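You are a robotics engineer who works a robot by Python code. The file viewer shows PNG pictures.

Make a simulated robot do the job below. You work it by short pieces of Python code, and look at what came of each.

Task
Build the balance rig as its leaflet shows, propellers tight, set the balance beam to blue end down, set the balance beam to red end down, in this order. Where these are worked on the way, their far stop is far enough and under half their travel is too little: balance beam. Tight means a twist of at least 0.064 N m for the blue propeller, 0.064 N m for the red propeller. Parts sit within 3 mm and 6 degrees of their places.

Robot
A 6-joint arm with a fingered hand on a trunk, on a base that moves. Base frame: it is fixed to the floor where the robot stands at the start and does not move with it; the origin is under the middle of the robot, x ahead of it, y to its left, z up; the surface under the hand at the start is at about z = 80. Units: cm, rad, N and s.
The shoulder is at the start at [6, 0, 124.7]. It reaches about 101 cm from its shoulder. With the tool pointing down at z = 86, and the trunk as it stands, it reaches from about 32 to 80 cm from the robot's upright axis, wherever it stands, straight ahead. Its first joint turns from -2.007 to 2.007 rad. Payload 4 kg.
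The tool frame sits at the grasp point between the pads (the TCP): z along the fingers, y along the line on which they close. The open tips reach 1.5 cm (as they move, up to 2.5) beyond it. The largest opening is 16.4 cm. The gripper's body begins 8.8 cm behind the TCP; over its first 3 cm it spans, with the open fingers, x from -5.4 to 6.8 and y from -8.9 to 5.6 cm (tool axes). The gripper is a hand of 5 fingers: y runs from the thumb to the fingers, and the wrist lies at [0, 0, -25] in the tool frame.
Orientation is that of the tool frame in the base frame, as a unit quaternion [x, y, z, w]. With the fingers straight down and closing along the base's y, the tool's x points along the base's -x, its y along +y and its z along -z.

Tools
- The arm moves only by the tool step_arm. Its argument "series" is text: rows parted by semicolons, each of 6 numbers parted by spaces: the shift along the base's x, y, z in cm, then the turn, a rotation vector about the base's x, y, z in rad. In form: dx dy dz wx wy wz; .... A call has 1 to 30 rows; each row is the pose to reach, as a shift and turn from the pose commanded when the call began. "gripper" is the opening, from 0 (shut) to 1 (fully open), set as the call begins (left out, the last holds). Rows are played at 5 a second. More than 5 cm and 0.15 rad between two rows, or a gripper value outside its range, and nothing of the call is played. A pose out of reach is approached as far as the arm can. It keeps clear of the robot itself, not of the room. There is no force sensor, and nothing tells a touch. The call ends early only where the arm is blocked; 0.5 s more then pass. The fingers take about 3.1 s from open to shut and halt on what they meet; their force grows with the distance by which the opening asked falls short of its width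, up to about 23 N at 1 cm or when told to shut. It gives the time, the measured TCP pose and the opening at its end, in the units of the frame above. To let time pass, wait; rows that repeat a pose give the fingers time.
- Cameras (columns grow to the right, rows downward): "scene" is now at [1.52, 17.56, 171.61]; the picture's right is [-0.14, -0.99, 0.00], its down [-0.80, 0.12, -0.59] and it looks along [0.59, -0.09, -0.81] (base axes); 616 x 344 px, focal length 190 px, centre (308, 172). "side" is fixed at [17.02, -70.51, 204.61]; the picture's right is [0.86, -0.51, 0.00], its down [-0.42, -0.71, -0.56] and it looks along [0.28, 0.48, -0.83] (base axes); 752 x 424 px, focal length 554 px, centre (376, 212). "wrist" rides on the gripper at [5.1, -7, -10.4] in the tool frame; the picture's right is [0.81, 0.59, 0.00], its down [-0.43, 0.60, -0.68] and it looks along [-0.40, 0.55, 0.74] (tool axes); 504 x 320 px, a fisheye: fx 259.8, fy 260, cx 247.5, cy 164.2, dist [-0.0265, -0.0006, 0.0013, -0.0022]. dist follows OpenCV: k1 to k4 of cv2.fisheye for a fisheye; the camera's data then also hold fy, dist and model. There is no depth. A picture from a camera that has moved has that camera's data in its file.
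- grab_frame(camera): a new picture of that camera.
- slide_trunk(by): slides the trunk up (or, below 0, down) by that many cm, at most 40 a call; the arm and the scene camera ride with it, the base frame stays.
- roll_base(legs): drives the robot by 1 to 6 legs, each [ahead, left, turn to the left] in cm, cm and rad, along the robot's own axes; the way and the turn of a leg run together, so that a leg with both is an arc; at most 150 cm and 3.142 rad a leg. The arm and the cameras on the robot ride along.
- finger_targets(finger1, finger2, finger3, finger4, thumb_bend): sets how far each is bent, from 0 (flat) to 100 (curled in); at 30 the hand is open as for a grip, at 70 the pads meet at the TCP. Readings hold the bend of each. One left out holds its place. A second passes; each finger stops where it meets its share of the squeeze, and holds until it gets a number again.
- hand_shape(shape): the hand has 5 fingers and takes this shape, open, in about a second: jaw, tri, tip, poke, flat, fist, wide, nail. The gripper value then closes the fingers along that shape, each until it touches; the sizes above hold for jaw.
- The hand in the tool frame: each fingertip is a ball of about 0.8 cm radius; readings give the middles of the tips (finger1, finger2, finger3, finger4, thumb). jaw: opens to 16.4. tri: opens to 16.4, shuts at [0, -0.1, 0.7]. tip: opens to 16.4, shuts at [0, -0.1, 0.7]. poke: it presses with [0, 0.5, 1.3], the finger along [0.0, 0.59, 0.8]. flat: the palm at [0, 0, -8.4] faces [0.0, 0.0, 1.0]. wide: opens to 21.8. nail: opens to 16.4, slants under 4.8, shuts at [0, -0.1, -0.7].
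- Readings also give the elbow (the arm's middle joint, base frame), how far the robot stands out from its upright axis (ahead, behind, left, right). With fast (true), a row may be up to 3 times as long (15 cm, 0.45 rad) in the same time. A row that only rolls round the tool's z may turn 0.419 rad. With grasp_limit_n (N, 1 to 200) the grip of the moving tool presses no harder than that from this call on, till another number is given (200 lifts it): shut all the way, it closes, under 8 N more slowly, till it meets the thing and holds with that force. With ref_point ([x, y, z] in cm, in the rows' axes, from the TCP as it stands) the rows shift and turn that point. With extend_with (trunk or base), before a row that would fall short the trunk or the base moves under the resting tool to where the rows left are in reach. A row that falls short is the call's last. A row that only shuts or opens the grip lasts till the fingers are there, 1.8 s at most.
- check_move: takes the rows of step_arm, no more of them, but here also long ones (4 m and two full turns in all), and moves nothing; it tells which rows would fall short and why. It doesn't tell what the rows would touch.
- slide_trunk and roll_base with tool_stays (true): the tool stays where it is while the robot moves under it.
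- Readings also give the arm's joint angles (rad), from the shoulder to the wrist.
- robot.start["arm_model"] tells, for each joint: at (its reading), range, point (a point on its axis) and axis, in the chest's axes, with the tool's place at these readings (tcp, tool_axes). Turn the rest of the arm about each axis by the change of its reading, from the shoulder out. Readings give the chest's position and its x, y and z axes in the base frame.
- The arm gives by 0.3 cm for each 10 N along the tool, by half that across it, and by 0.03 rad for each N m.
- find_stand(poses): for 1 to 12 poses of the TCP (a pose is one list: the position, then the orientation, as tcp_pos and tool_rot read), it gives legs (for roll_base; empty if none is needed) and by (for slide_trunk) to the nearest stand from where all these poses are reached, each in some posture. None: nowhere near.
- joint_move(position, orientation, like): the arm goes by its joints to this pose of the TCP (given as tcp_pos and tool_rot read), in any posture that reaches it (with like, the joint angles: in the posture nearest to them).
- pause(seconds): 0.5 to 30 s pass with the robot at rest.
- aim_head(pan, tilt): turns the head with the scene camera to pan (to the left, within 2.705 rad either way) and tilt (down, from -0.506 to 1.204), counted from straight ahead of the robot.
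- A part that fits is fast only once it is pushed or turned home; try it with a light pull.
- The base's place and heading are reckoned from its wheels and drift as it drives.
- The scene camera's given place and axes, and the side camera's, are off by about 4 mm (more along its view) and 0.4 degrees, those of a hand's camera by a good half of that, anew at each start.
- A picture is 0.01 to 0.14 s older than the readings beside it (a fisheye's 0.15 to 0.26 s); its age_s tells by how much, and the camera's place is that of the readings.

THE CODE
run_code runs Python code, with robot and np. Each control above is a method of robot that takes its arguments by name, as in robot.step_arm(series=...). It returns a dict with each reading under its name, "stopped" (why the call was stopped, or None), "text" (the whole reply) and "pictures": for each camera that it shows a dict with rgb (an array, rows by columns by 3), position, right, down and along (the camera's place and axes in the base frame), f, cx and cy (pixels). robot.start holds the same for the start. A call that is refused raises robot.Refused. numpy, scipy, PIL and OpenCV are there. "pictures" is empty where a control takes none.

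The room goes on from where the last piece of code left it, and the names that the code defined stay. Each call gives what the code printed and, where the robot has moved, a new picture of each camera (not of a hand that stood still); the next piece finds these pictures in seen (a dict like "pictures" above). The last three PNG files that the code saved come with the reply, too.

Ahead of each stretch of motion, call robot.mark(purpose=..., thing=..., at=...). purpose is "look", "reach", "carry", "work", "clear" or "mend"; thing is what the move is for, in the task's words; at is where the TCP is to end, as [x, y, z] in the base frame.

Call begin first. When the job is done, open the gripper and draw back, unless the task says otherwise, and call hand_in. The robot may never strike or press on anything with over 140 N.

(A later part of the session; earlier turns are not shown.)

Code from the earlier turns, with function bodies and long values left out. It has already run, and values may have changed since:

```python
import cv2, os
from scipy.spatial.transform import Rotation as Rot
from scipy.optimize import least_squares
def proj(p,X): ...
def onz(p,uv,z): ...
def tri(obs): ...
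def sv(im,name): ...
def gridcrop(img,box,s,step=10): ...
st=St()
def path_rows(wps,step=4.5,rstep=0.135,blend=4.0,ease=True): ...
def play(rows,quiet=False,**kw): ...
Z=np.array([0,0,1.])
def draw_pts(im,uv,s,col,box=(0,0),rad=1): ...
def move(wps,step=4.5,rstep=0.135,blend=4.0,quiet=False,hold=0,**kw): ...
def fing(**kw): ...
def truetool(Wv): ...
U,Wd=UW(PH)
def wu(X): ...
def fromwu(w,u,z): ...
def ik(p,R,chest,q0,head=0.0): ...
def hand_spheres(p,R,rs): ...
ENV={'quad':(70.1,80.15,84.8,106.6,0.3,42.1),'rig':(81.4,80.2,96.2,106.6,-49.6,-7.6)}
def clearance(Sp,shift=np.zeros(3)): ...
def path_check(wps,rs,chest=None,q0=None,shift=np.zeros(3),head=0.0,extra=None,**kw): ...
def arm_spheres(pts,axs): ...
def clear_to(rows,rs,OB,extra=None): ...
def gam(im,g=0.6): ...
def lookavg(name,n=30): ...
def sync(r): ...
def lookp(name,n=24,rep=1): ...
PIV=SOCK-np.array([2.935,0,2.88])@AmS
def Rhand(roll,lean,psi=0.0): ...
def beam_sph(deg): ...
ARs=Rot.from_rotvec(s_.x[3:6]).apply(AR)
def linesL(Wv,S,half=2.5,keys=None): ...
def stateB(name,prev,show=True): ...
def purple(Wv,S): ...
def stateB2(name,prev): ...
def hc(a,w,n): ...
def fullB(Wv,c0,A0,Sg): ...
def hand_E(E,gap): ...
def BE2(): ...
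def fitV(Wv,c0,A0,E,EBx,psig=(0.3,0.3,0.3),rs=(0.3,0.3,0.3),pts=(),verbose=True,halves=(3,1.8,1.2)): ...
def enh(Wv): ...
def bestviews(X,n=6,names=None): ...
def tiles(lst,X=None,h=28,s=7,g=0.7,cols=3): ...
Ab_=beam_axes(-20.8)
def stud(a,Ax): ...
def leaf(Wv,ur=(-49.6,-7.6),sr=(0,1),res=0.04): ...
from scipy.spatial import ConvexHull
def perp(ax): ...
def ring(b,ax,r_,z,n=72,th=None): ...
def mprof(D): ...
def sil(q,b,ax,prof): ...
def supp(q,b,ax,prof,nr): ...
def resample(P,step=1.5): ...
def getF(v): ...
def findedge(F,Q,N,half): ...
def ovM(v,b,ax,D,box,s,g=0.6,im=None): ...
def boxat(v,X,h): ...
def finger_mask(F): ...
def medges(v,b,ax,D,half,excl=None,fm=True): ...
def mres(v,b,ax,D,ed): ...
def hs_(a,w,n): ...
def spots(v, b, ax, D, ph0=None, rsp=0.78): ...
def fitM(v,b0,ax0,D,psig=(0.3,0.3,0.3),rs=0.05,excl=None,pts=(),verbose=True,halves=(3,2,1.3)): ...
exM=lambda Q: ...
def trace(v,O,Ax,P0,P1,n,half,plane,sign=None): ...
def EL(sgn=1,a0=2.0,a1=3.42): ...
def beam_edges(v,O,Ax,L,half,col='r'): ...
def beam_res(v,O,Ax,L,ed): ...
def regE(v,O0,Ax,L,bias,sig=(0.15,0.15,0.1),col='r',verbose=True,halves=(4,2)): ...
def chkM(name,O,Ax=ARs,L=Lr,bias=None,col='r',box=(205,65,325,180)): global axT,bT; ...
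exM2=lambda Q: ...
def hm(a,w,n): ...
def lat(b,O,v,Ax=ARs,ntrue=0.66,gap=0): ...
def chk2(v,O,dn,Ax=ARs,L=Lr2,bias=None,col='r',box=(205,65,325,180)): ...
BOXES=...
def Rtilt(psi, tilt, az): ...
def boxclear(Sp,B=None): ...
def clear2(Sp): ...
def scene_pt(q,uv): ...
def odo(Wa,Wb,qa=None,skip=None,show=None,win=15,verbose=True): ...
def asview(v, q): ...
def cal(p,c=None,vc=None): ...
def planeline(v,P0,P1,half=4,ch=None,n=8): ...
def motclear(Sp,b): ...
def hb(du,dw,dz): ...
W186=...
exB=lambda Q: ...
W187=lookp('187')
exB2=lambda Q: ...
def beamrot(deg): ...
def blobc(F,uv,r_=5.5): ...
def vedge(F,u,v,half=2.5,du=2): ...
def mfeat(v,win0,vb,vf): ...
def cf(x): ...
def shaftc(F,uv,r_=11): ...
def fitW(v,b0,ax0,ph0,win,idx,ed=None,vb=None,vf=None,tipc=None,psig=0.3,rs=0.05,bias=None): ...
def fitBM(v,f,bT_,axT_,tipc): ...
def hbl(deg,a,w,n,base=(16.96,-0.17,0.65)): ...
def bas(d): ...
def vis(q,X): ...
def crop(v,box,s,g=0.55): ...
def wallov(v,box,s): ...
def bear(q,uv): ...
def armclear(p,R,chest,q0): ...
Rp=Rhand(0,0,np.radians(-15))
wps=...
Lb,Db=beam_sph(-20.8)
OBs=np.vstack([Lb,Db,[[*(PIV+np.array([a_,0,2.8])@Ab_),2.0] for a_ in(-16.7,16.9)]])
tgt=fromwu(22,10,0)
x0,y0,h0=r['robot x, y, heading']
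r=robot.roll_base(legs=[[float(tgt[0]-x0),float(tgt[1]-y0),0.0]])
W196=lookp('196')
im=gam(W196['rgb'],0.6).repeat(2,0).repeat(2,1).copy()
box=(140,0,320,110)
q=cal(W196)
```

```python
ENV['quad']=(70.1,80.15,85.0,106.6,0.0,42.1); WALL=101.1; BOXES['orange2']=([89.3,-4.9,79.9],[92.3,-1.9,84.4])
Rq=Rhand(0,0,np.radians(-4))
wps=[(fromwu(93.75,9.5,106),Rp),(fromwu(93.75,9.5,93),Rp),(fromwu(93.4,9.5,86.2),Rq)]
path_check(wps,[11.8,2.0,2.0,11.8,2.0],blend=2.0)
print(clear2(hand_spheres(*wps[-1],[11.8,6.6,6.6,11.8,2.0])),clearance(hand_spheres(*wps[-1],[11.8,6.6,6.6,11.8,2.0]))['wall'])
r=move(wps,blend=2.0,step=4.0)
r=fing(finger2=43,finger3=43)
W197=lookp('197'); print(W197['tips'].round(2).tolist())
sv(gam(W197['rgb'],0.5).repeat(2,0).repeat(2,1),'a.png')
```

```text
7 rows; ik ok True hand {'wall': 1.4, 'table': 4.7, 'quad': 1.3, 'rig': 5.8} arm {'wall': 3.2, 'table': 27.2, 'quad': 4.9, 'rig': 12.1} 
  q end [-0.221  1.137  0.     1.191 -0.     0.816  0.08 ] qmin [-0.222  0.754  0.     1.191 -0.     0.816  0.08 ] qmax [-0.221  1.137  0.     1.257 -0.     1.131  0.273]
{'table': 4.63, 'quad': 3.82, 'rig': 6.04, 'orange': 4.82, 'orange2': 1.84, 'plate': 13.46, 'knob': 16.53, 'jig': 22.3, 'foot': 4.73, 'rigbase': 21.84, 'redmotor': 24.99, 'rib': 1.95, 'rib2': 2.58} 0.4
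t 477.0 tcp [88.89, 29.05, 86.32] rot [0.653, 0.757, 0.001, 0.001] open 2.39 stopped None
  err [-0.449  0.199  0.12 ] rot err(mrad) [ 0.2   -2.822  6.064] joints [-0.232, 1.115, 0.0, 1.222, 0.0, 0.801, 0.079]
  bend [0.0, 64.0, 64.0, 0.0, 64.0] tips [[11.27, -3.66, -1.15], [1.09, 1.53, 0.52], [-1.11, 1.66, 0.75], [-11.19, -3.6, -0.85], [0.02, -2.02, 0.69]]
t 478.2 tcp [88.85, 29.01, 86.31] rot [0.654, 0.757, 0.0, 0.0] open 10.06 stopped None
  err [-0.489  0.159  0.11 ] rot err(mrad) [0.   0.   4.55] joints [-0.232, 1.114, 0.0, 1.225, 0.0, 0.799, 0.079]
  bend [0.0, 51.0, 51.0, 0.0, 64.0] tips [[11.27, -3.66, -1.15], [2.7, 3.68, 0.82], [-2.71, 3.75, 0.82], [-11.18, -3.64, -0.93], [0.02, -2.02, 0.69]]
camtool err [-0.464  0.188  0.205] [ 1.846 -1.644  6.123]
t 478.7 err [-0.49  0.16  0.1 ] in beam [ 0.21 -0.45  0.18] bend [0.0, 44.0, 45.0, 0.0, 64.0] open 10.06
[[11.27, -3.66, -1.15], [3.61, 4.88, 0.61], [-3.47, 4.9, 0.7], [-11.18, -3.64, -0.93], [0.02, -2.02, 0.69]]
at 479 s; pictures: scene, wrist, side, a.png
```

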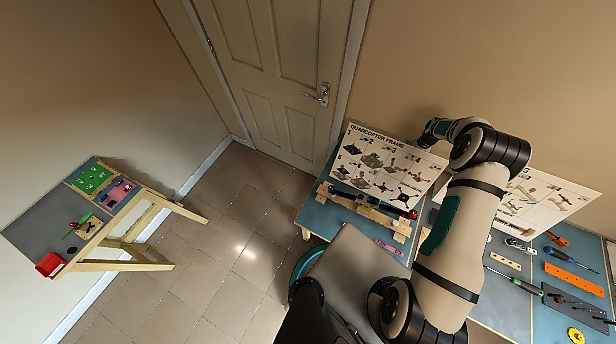

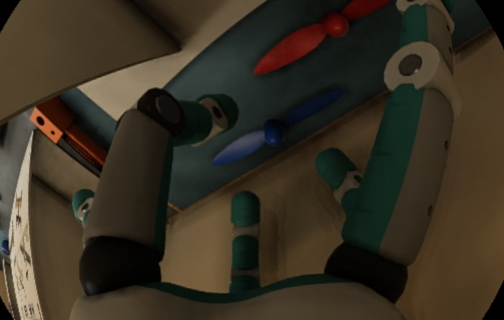

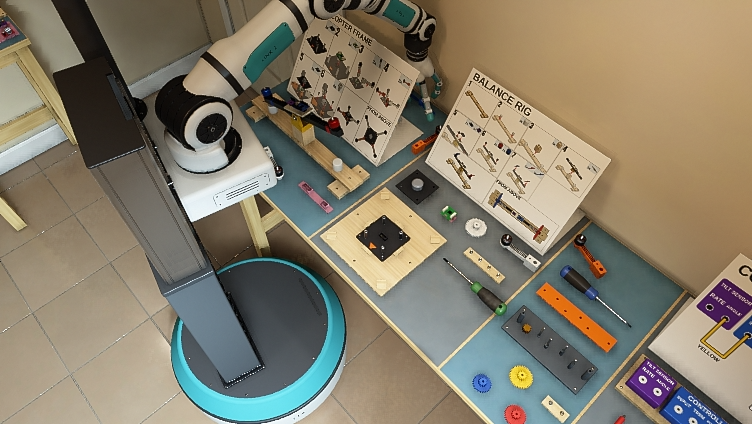

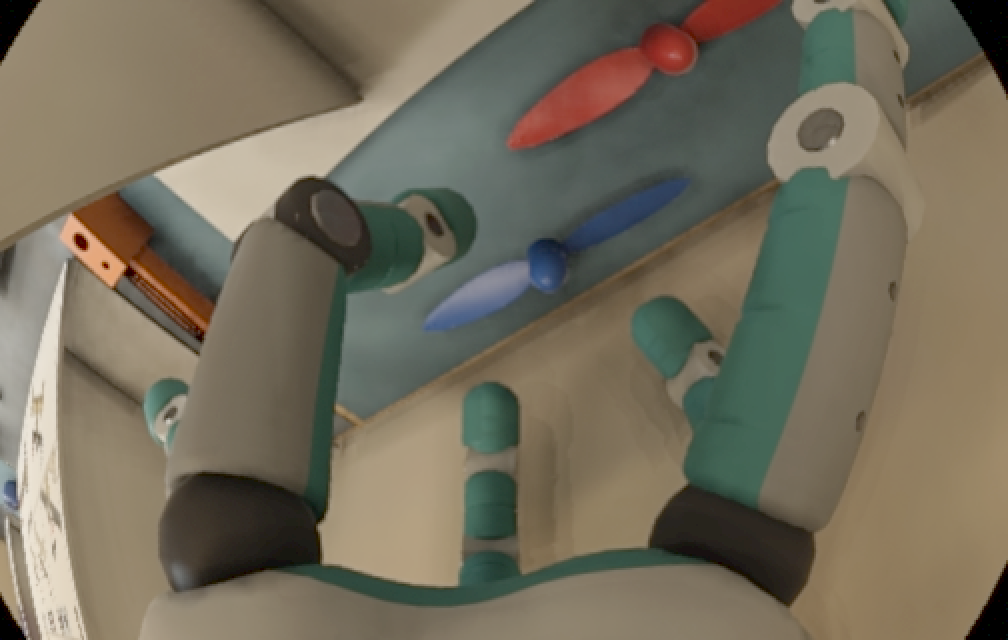

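```python
W197b=lookavg('197b',60); W197['F']=W197b['F']; W197['rgb']=W197b['rgb']
def bright(v,box,s,hi=70,g=0.75): return gridcrop(np.clip((v['F']/hi)**g*255,0,255).astype(np.uint8),box,s,10)
sv(bright(W197,(205,80,355,172),8),'a.png'); sv(bright(W197,(248,0,398,82),8,hi=110),'b.png')
sv(np.hstack([bright(W197,(252,110,297,155),14,hi=50),bright(W197,(312,2,357,47),14,hi=90)]),'c.png')
```

```text
camtool err [-0.464  0.188  0.205] [ 1.846 -1.644  6.123]
at 479 s; pictures: a.png, b.png, c.png
```

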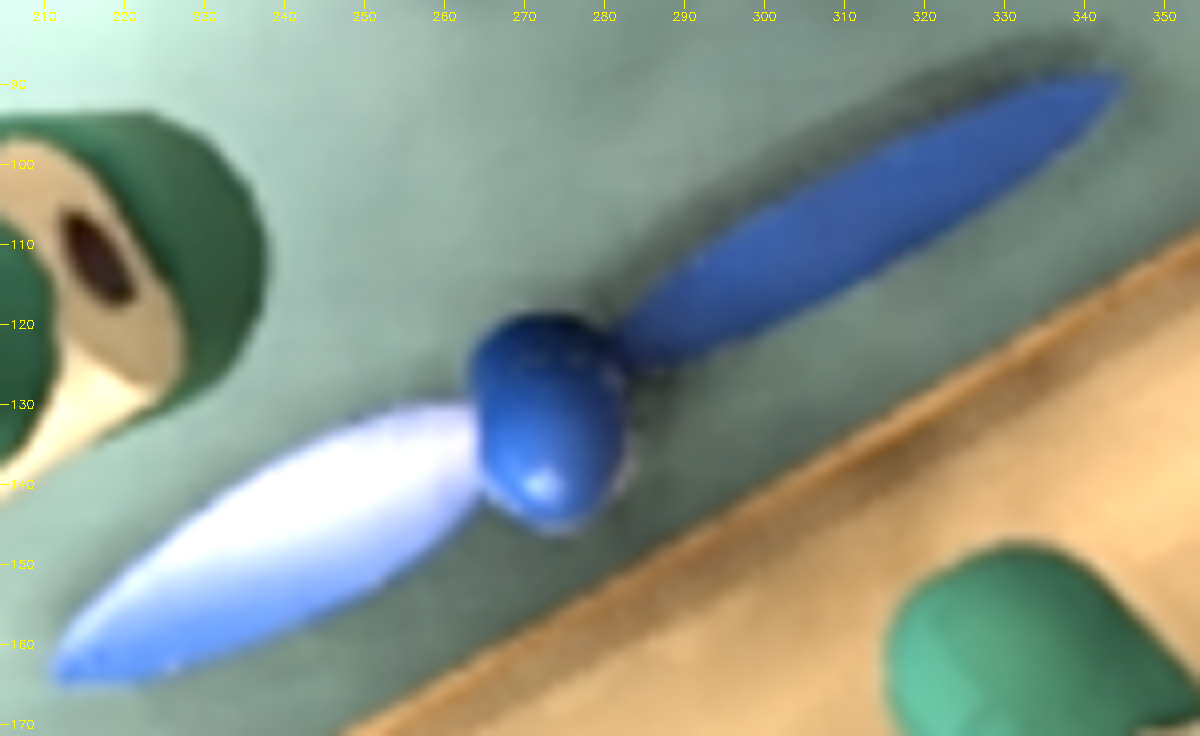

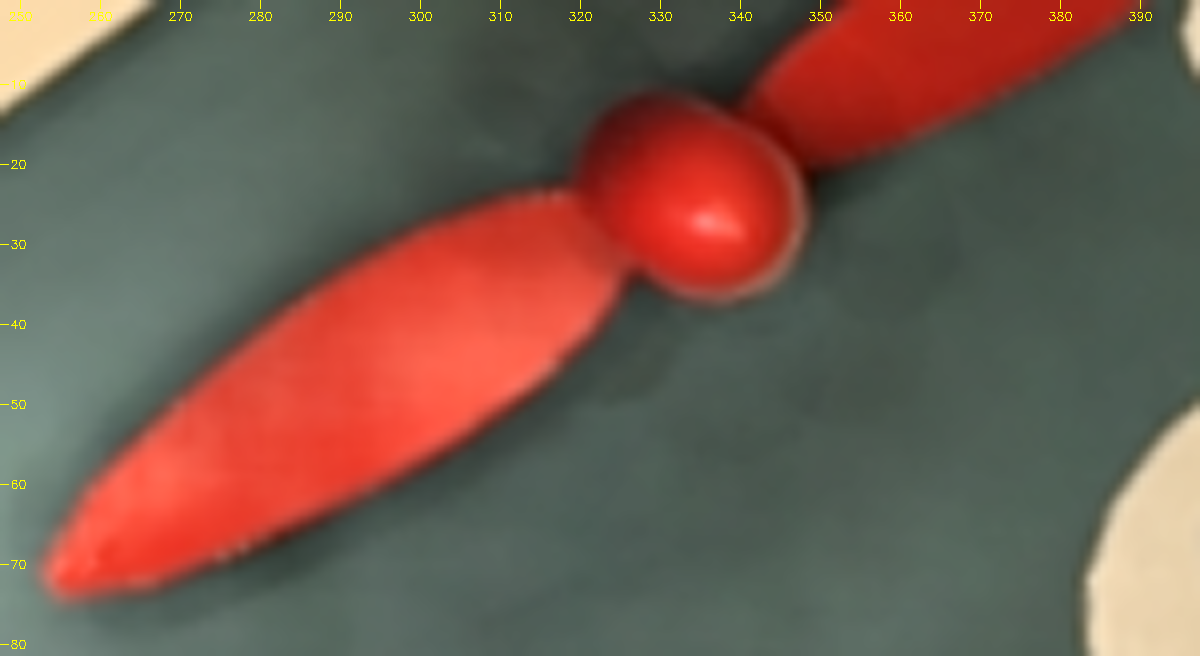

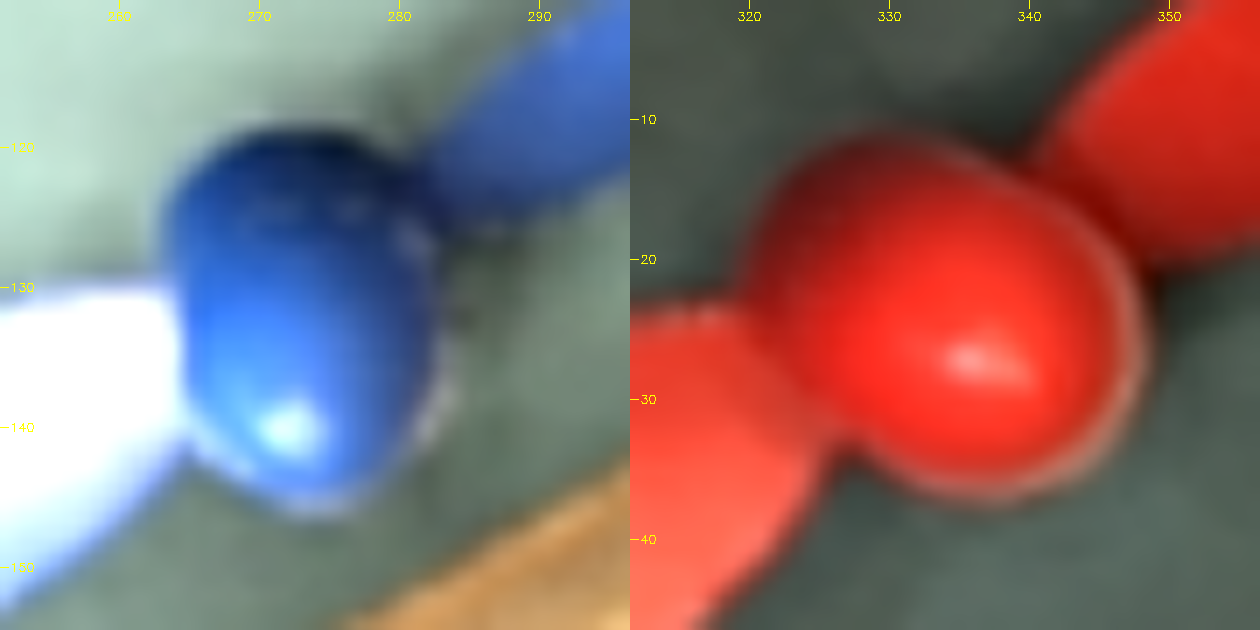

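```python
PD=dict(R=0.77,hc=0.9,hd=2.1,x0=0.5,x1=6.4,b=0.85,pit=0.26,zb=0.5,tap=0.15,tw=0.0)
def pparts(D):
    th=np.linspace(0,2*np.pi,48,endpoint=False); c_,s_=np.cos(th),np.sin(th)
    hub=np.vstack([np.c_[D['R']*c_,D['R']*s_,0*th]]+[np.c_[D['R']*np.cos(t)*c_,D['R']*np.cos(t)*s_,0*th+D['hc']+(D['hd']-D['hc'])*np.sin(t)] for t in np.linspace(0,np.pi/2,10)])
    th=np.linspace(0,2*np.pi,120,endpoint=False); t=np.cos(th); y=D['b']*np.sin(th)*(1-D['tap']*t); pit=D['pit']+D['tw']*t
    bl=np.c_[(D['x0']+D['x1'])/2+(D['x1']-D['x0'])/2*t,y*np.cos(pit),D['zb']-y*np.sin(pit)]
    bl=np.vstack([bl+[0,0,0.03],bl-[0,0,0.03]])
    return [hub,bl,bl*[-1,-1,1]]
def pframe(phi,ax=Z,ref=None):
    x=np.cos(phi)*U+np.sin(phi)*Wd if ref is None else ref; x=x-ax*(x@ax); x/=np.linalg.norm(x); return np.array([x,np.cross(x,ax),ax])   # x along a blade, y toward the back, z up
def pedges(v,b,A_,D,half,excl=None,fm=True):
    q=cal(v); F=getF(v); P=[proj(q,b+p@A_) for p in pparts(D)]; H=[p[ConvexHull(p).vertices] for p in P]; m=finger_mask2(F) if fm else np.zeros(F.shape[:2]); out=[]
    for i,h in enumerate(H):
        Q,N=resample(h,2.0 if i else 1.2); ok=np.ones(len(Q),bool)
        for j,h2 in enumerate(H):
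            if j!=i: ok&=np.array([cv2.pointPolygonTest(h2.astype(np.float32),(float(a),float(b_)),True)<-1.5 for a,b_ in Q])
        ok&=(Q[:,1]>3)&(Q[:,1]<316)&(Q[:,0]>3)&(Q[:,0]<500)
        E,g,k=findedge(F,Q,N,half); ii=np.clip(np.round(Q).astype(int),0,[F.shape[1]-1,F.shape[0]-1]); ok&=k&(m[ii[:,1],ii[:,0]]==0)
        if excl is not None: ok&=~excl(Q)
        out.append((E[ok],N[ok],np.clip(g[ok]/max(np.median(g[ok]) if ok.any() else 1,1e-3),0.1,1)))
    return out
def finger_mask2(F):
    R_,G_,B_=[cv2.GaussianBlur(F[...,c].astype(np.float32),(0,0),0.7) for c in range(3)]
    m=((G_>R_*1.55+2)&(G_>B_*1.1)&(G_>12)).astype(np.uint8); return cv2.dilate(m,np.ones((5,5),np.uint8))
def pres(v,b,A_,D,ed):
    q=cal(v); return np.concatenate([((E*N).sum(1)-(proj(q,b+p@A_)@N.T).max(0))*w_ if len(E) else np.zeros(0) for p,(E,N,w_) in zip(pparts(D),ed)])
def ovP(v,b,A_,D,box,s,im=None,ed=None):
    q=cal(v); im=gridcrop(gam(v['rgb'],0.5),box,s,10) if im is None else im
    for p in pparts(D):
        uv=proj(q,b+p@A_); draw_pts(im,resample(uv[ConvexHull(uv).vertices],1.3)[0],s,(255,255,0),box,1)
    if ed:
        for E,N,w_ in ed: draw_pts(im,E,s,(255,0,255),box,1)
    return im
q=cal(W197); tl,tr=wu(onz(q,(345,89.5),80.45)),wu(onz(q,(211,164.5),80.45)); print(tl,tr,(tl+tr)/2)
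cb=(tl+tr)/2; tr2=wu(onz(q,(253,73),80.45)); hr=wu(onz(q,(333,23.5),80.8)); print(tr2,hr)
X0=[[cb[0],cb[1],np.arctan2(tl[0]-tr[0],tl[1]-tr[1])],[hr[0],hr[1],np.arctan2(hr[0]-tr2[0],hr[1]-tr2[1])],[97.05,9.3,0.05]]; vs=[W197,W197,W196]
keys=['R','hc','hd','x0','x1','b','pit','zb','tap','tw']; D=dict(PD); X0=np.array(X0)
for half in (3,2,1.3):
    eds=[pedges(v,fromwu(x[0],x[1],79.95),pframe(x[2]),D,half,fm=False) for v,x in zip(vs,X0)]
    def f(x):
        D_=dict(zip(keys,x[:10])); XX=x[10:].reshape(-1,3)
        return np.r_[np.concatenate([pres(v,fromwu(y[0],y[1],79.95),pframe(y[2]),D_,e) for v,y,e in zip(vs,XX,eds)])/0.3,(x[1]-0.9)/0.2,(x[7]-0.5)/0.2,x[9]/0.1]
    s_=least_squares(f,np.r_[[D[k] for k in keys],X0.ravel()],loss='soft_l1'); D=dict(zip(keys,s_.x[:10])); X0=s_.x[10:].reshape(-1,3)
print({k:round(x,3) for k,x in D.items()},X0.round(3),np.sqrt(np.mean(s_.fun**2))*.3); PD=D
box=(205,0,395,175); im=bright(W197,box,6,hi=90)
for y,e in zip(X0[:2],eds): ovP(W197,fromwu(y[0],y[1],79.95),pframe(y[2]),PD,box,6,im=im)
sv(im,'a.png')
for uv in [(250,169),(350,111)]: print('mat edge',wu(onz(q,uv,79.95)).round(2))
```

```text
[97.275 15.684 80.45 ] [96.477  3.134 80.45 ] [96.876  9.409 80.45 ]
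[92.295 11.139 80.45 ] [92.432 17.421 80.8  ]
{'R': np.float64(0.753), 'hc': np.float64(1.058), 'hd': np.float64(2.143), 'x0': np.float64(0.542), 'x1': np.float64(6.286), 'b': np.float64(0.771), 'pit': np.float64(0.303), 'zb': np.float64(0.397), 'tap': np.float64(0.202), 'tw': np.float64(-0.064)} [[96.946  9.355  0.06 ]
 [92.529 17.472  0.028]
 [96.927  9.458  0.067]] 0.2746808740089987
mat edge [99.4   5.09 79.95]
mat edge [99.55 15.16 79.95]
at 479 s; pictures: a.png
```

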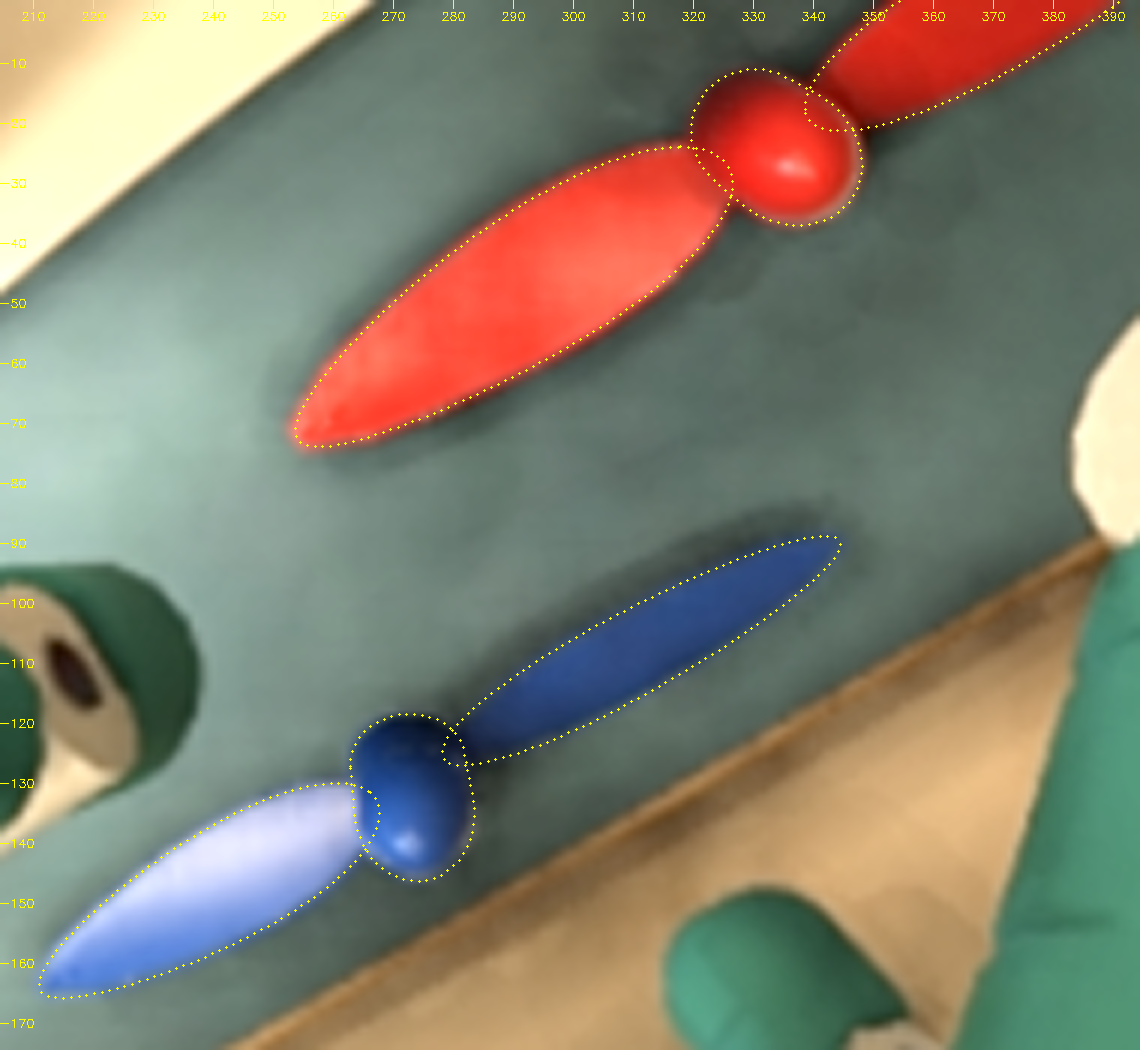

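```python
robot.mark(purpose='reach',thing='blue propeller',at=fromwu(93.5,9.55,81.6).round(1).tolist())
Rq=Rhand(0,0,np.radians(-4))
r=move([(fromwu(93.5,9.55,83.5),Rq),(fromwu(93.5,9.55,81.65),Rq)],step=1.5,blend=0.5)
W198=lookp('198',n=40); print(W198['tips'].round(2).tolist())
def fitP(v,b0,A0,psig=(0.5,0.5,0.3),rs=(0.1,0.1,0.3),halves=(4,2.5,1.5),excl=None,fm=True,verbose=True,tipc=None):
    b,A_=b0,A0; t_,R_=truetool(v)
    for half in halves:
        ed=pedges(v,b,A_,PD,half,excl,fm)
        def un(x):
            A_=Rot.from_rotvec(x[3:]@A0).apply(A0); return b0+x[:3]@A0+1.0*(A0[2]-A_[2]),A_
        def f(x):
            b,A_=un(x); ex=np.zeros(0)
            if tipc is not None: ex=(R_.inv().apply(b+A_[2]-t_)[:2]-tipc[:2])/0.06
            return np.r_[pres(v,b,A_,PD,ed)/0.3/1.5,x[:3]/np.array(psig),x[3:]/np.array(rs),ex]
        s_=least_squares(f,np.zeros(6),loss='soft_l1'); b,A_=un(s_.x)
    sd=np.sqrt(np.diag(np.linalg.inv(s_.jac.T@s_.jac))); AT_=R_.inv().apply(A_)
    if verbose: print('prop',wu(b).round(2),'in tool',R_.inv().apply(b-t_).round(2),'axis',AT_[2].round(3),'yaw in tool %.1f'%np.degrees(np.arctan2(AT_[0,1],AT_[0,0])),'sd',sd[:3].round(2),np.degrees(sd[3:]).round(1),'rms %.2f'%np.sqrt(np.mean(pres(v,b,A_,PD,ed)**2)),[len(e[0]) for e in ed])
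    return b,A_,ed
bp,Ap,ed=fitP(W198,fromwu(96.95,9.36,79.95),pframe(0.06))
box=(170,90,390,240); sv(ovP(W198,bp,Ap,PD,box,5,im=bright(W198,box,5,hi=90)),'a.png')
```

```text
t 480.2 tcp [88.9, 29.03, 81.79] rot [0.653, 0.758, 0.002, 0.002] open 10.06 stopped None
  err [-0.526  0.109  0.14 ] rot err(mrad) [ 0.399 -5.64   7.37 ] joints [-0.232, 1.21, 0.0, 1.171, 0.002, 0.756, 0.075]
  bend [0.0, 44.0, 43.0, 0.0, 64.0] tips [[11.27, -3.66, -1.15], [3.64, 4.97, 0.68], [-3.74, 5.12, 0.65], [-11.18, -3.64, -0.93], [0.02, -2.02, 0.69]]
camtool err [-0.686 -0.08   0.124] [ 3.888 -2.564  7.554]
t 480.7 err [-0.68  0.06  0.09] in beam [ 0.15 -0.65  0.15] bend [0.0, 40.0, 43.0, 0.0, 64.0] open 10.06
[[11.27, -3.66, -1.15], [4.32, 5.41, 0.63], [-3.74, 5.12, 0.65], [-11.18, -3.64, -0.93], [0.02, -2.02, 0.69]]
prop [97.3   9.38 79.73] in tool [0.06 3.8  1.93] axis [ 0.013  0.006 -1.   ] yaw in tool 0.4 sd [0.02 0.03 0.04] [0.4 0.4 0.3] rms 0.36 [56, 82, 70]
at 481 s; pictures: scene, wrist, side, a.png
```

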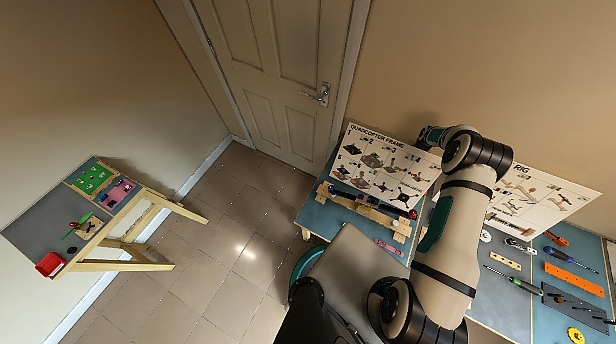

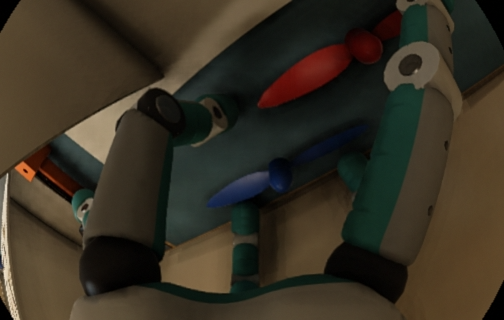

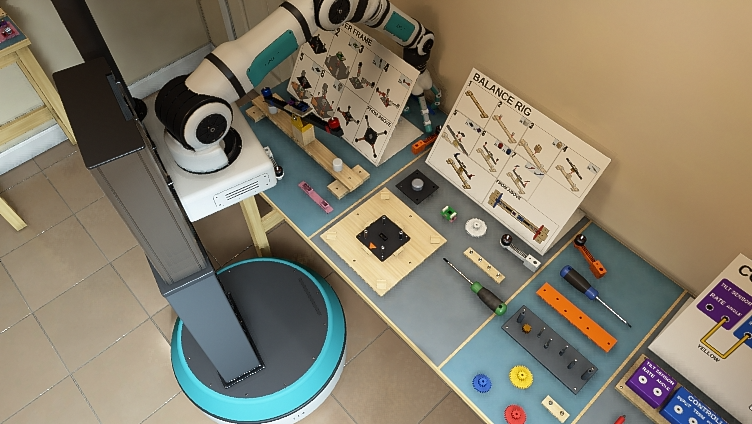

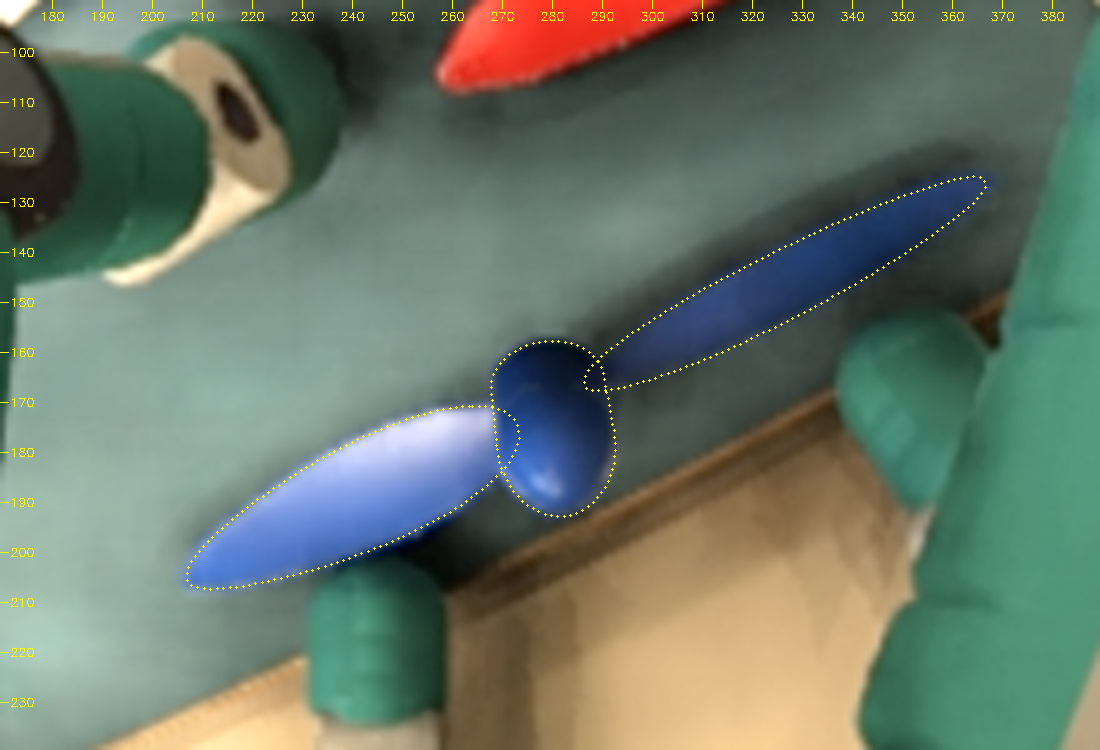

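```python
br,Ar,ed=fitP(W198,fromwu(92.7,17.47,79.85),pframe(0.028))
b7,A7,ed=fitP(W197,fromwu(92.53,17.47,79.95),pframe(0.028)); b7b,A7,ed=fitP(W197,fromwu(96.95,9.36,79.95),pframe(0.06))
for v in (W196,W197,W198):
    q=cal(v); print(wu(q['position']).round(2))
print('rib end',tri([(cal(W197),(180.5,49.5)),(cal(W198),(163.5,78))])[0]@np.array([Wd,U,Z]).T, tri([(cal(W196),(220.5,14)),(cal(W197),(180.5,49.5))])[0]@np.array([Wd,U,Z]).T)
print('hub 196/197',wu(tri([(cal(W196),proj(cal(W196),fromwu(96.927,9.458,79.95))[0]),(cal(W197),proj(cal(W197),fromwu(96.946,9.355,79.95))[0])])[0]))
sv(np.hstack([bright(W198,(140,55,200,105),10,hi=110),bright(W197,(155,25,215,75),10,hi=110)]),'a.png')
```

```text
prop [92.71 17.59 79.98] in tool [ 7.97 -1.29  1.7 ] axis [-0.005 -0.021 -1.   ] yaw in tool -2.2 sd [0.01 0.02 0.04] [0.6 0.5 0.2] rms 0.31 [70, 35, 111]
prop [92.46 17.47 80.14] in tool [ 7.88 -1.46  6.07] axis [-0.019 -0.003 -1.   ] yaw in tool -2.5 sd [0.01 0.03 0.07] [0.5 0.7 0.3] rms 0.18 [49, 29, 85]
prop [97.02  9.31 79.83] in tool [0.03 3.61 6.38] axis [-0.009  0.009 -1.   ] yaw in tool -0.5 sd [0.02 0.04 0.06] [0.6 0.6 0.4] rms 0.29 [45, 71, 61]
[ 86.92  16.39 121.97]
[86.85 15.16 96.78]
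[86.93 15.19 92.23]
rib end [87.979  8.637 80.239] [87.843  8.473 79.934]
hub 196/197 [96.873  9.445 80.102]
at 481 s; pictures: a.png
```

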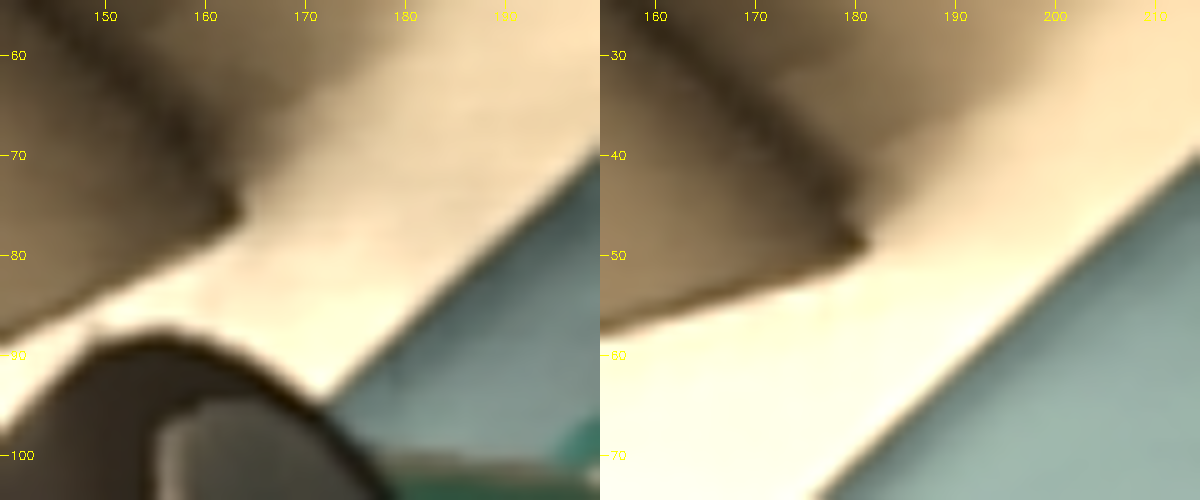

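```python
WALL=100.7
robot.mark(purpose='reach',thing='blue propeller',at=fromwu(94.4,9.55,81.5).round(1).tolist())
rows=[(fromwu(w_,9.55,81.52),Rhand(0,0,np.radians(ps))) for w_,ps in [(93.3,-4.5),(93.3,-5.5),(93.45,-6.5),(93.65,-7),(93.85,-7.5),(94.05,-8),(94.25,-8),(94.35,-8)]]
r=play(rows,gripper=0.2)
W199=lookp('199',n=30); print(W199['tips'].round(2).tolist())
box=(150,60,370,220); sv(bright(W199,box,5,hi=90),'a.png')
```

```text
t 482.8 tcp [89.82, 29.18, 81.72] rot [0.679, 0.735, 0.0, 0.001] open 3.17 stopped None
  err [-0.437  0.081  0.2  ] rot err(mrad) [-1.362 -1.463  7.793] joints [-0.234, 1.237, 0.0, 1.112, -0.002, 0.791, 0.15]
  bend [0.0, 62.0, 62.0, 0.0, 62.0] tips [[11.27, -3.66, -1.15], [1.38, 1.97, 0.64], [-1.53, 1.96, 0.56], [-11.28, -3.75, -1.13], [-0.07, -2.35, 0.73]]
camtool err [-0.619  0.018  0.242] [-0.601  0.112  5.733]
t 483.3 err [-0.42  0.13  0.16] in beam [ 0.14 -0.38  0.23] bend [0.0, 62.0, 62.0, 0.0, 62.0] open 3.17
[[11.27, -3.66, -1.15], [1.38, 1.97, 0.64], [-1.53, 1.96, 0.56], [-11.28, -3.75, -1.13], [-0.07, -2.35, 0.73]]
at 483 s; pictures: scene, wrist, side, a.png
```

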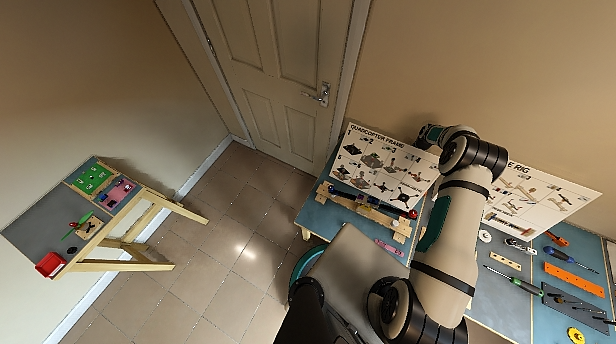

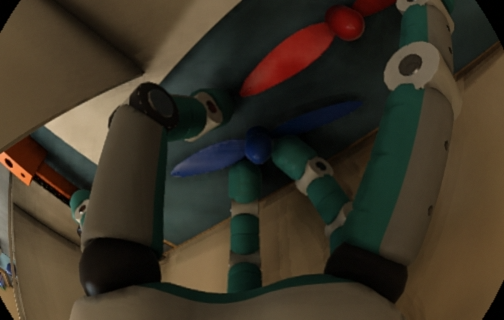

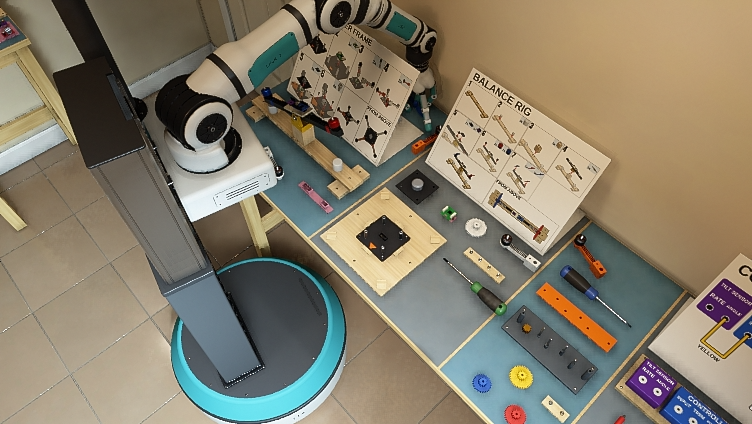

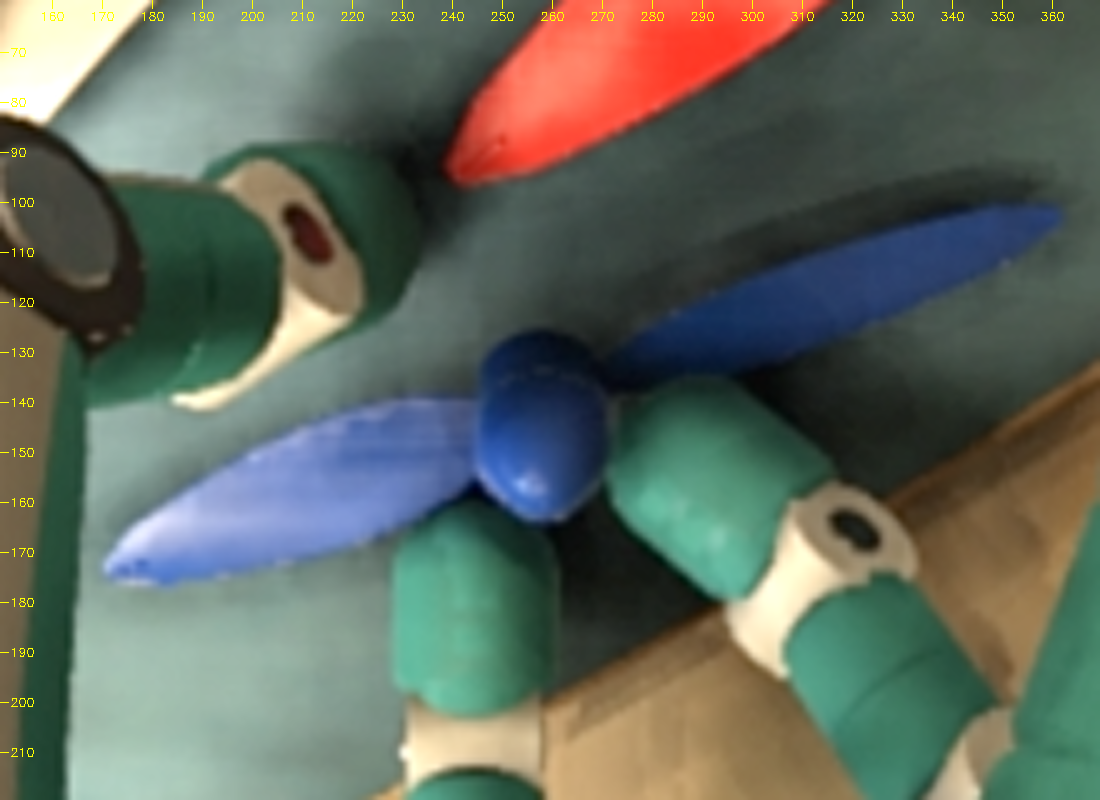

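```python
def initP(v,tl,tr,z=80.35):
    q=cal(v); a_,b_=onz(q,tl,z),onz(q,tr,z); c_=(a_+b_)/2; return np.r_[c_[:2],z-0.4],pframe(0,Z,a_-b_)
b0,A0=initP(W199,(362.5,102),(170,174))
bp,Ap,ed=fitP(W199,b0,A0,halves=(3,2,1.5)); br,Ar,_=fitP(W199,fromwu(92.6,17.5,79.9),pframe(0.028))
sv(ovP(W199,bp,Ap,PD,box,5,im=bright(W199,box,5,hi=90),ed=ed),'a.png')
```

```text
prop [95.26  9.78 79.71] in tool [0.35 0.88 1.81] axis [-0.005  0.001 -1.   ] yaw in tool 9.6 sd [0.01 0.02 0.03] [0.4 0.3 0.2] rms 0.34 [52, 88, 79]
prop [92.52 17.48 80.02] in tool [ 7.61 -2.87  1.49] axis [-0.024 -0.017 -1.   ] yaw in tool -6.5 sd [0.01 0.02 0.05] [0.4 0.5 0.2] rms 0.26 [70, 18, 116]
at 483 s; pictures: a.png
```

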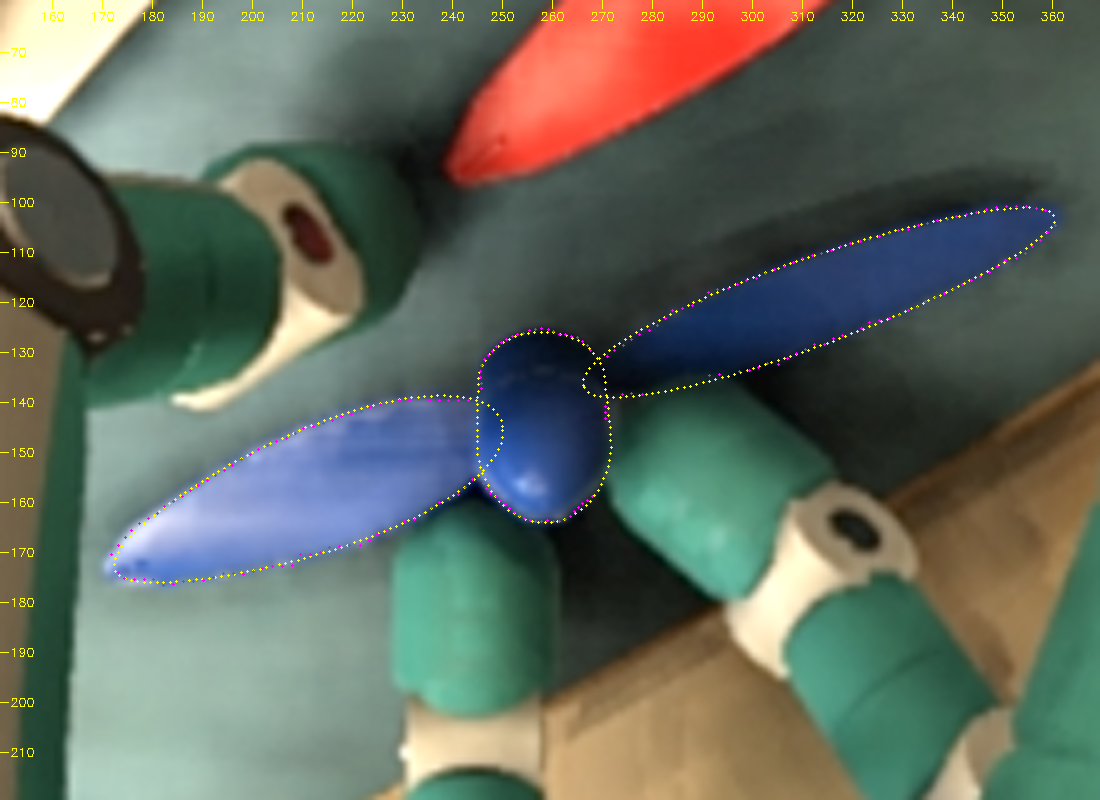

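```python
Rq=Rhand(0,0,np.radians(-10))
rows=[(fromwu(94.5,9.68,81.45),Rq),(fromwu(94.62,9.76,81.42),Rq)]
r=play(rows+[rows[-1]]*3,gripper=0.0,grasp_limit_n=15)
W200=lookp('200',n=30); print(W200['tips'].round(2).tolist())
box=(130,50,350,210); sv(bright(W200,box,5,hi=90),'a.png')
```

```text
t 484.7 tcp [89.92, 29.56, 81.49] rot [0.692, 0.722, -0.001, 0.001] open 1.01 stopped None
  err [-0.557  0.199  0.07 ] rot err(mrad) [-2.828 -0.052  5.959] joints [-0.237, 1.25, 0.0, 1.093, -0.003, 0.799, 0.188]
  bend [10.0, 68.0, 68.0, 10.0, 67.0] tips [[10.83, -3.46, -0.69], [0.66, 1.02, 0.54], [-0.71, 0.94, 0.8], [-10.83, -3.52, -0.78], [0.04, -1.37, 0.56]]
camtool err [-0.453  0.055  0.229] [-0.752 -0.769  6.309]
t 485.2 err [-0.54  0.21  0.07] in beam [ 0.27 -0.48  0.18] bend [18.0, 68.0, 68.0, 18.0, 67.0] open 1.01
[[9.87, -3.17, 0.0], [0.66, 1.02, 0.54], [-0.71, 0.94, 0.8], [-9.89, -3.21, 0.11], [0.04, -1.37, 0.56]]
at 485 s; pictures: scene, wrist, side, a.png
```

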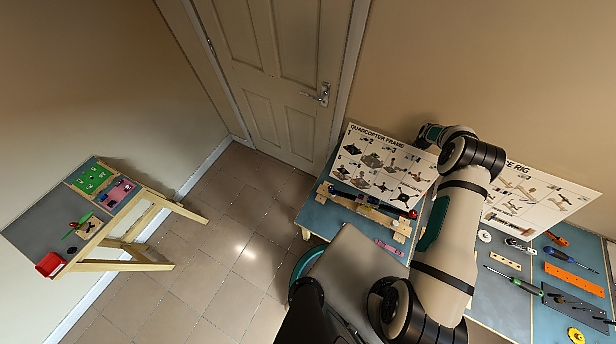

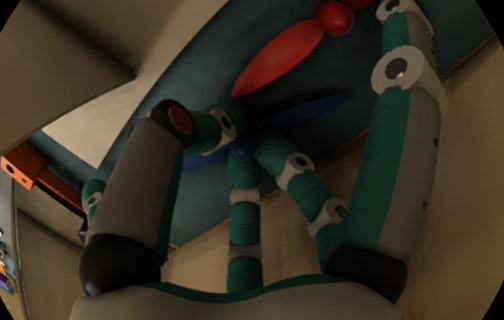

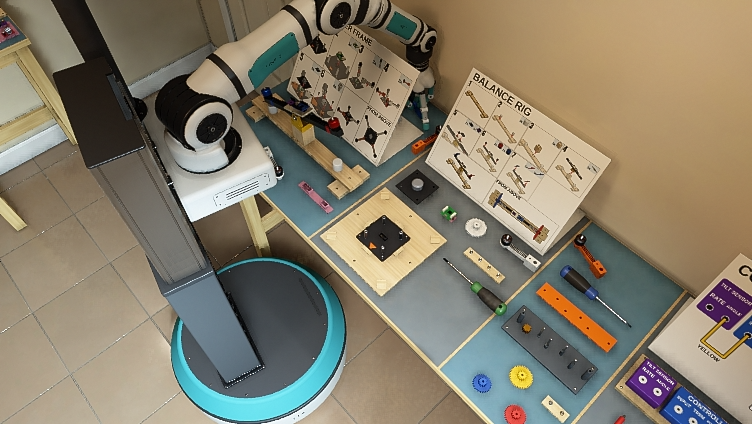

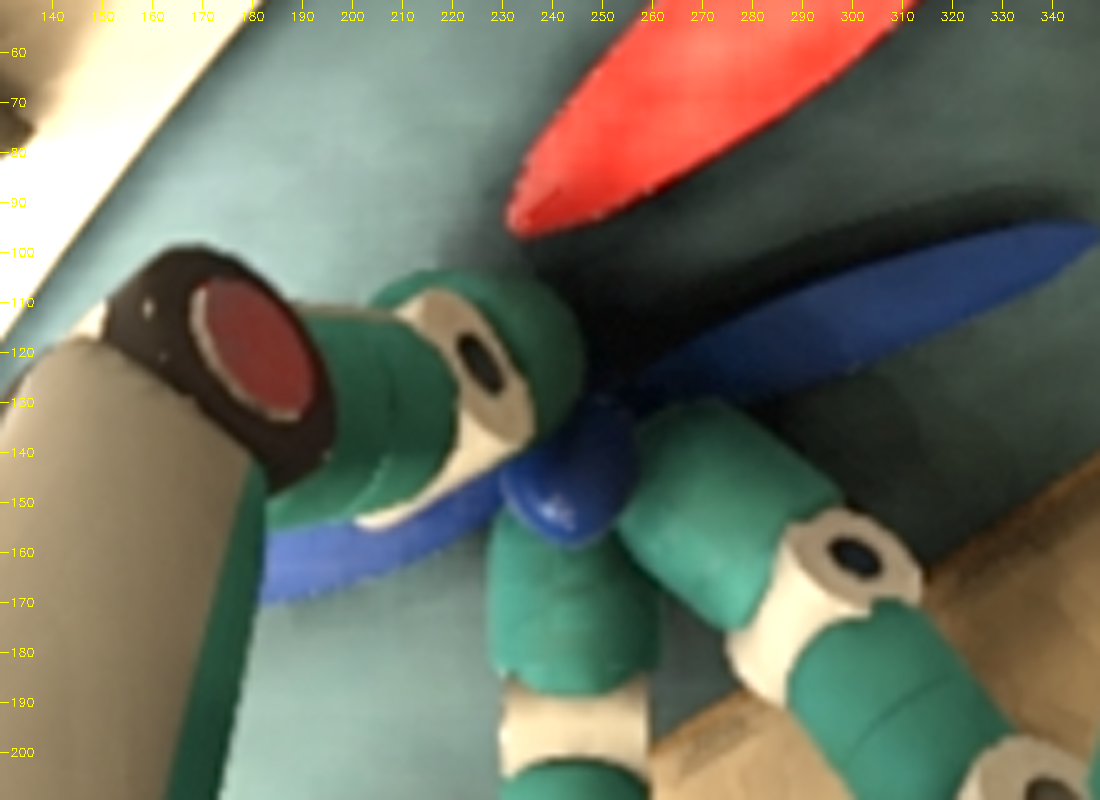

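```python
THUMB=np.array([(120,100),(200,98),(222,100),(242,108),(249,120),(247,130),(232,143),(227,150),(205,158),(185,158),(185,200),(120,200)],np.float32)
def exT(Q): return np.array([cv2.pointPolygonTest(THUMB,(float(a),float(b_)),True)>-1 for a,b_ in Q])|((Q[:,0]>246)&(Q[:,0]<262)&(Q[:,1]<134))
t_,R_=truetool(W200); A0=R_.apply(np.array([[np.cos(.15),np.sin(.15),0],[-np.sin(.15),np.cos(.15),0],[0,0,-1.]])); A0[1]=np.cross(A0[0],A0[2]); b0=t_+R_.apply([0,-0.08,1.62])
bp,Ap,ed=fitP(W200,b0,A0,halves=(4,2.5,1.5),excl=exT,fm=False,psig=(0.2,0.2,0.2))
sv(ovP(W200,bp,Ap,PD,box,5,im=bright(W200,box,5,hi=90),ed=ed),'a.png')
pT,PT=R_.inv().apply(bp-t_),R_.inv().apply(Ap)
prop_sph=np.array([[*(pT+x*PT[0]+0.4*PT[2]),0.8] for x in np.linspace(-5.6,5.6,9)])
wps=[(fromwu(94.4,9.7,85),Rq),(fromwu(93.8,9.7,92),Rp),(fromwu(93.8,9.7,107),Rp),(fromwu(92,12,112.5),Rhand(0,0,np.radians(-12)))]
path_check(wps,[11.3,1.4,1.4,11.3,1.4],extra=prop_sph,blend=2.0)
```

```text
prop [94.83  9.6  79.46] in tool [-0.12  0.23  1.96] axis [-0.026 -0.01  -1.   ] yaw in tool 8.7 sd [0.03 0.06 0.08] [0.5 1.4 1. ] rms 0.42 [28, 89, 23]
9 rows; ik ok True hand {'wall': 0.8, 'table': 1.2, 'quad': 1.1, 'rig': 6.9} arm {'wall': 2.1, 'table': 24.6, 'quad': 3.6, 'rig': 11.6} 
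  q end [-0.26   0.693  0.     1.273 -0.     1.177  0.258] qmin [-0.26   0.693  0.     1.1   -0.     0.823  0.188] qmax [-0.223  1.22   0.     1.273 -0.     1.177  0.274]
at 485 s; pictures: a.png
```

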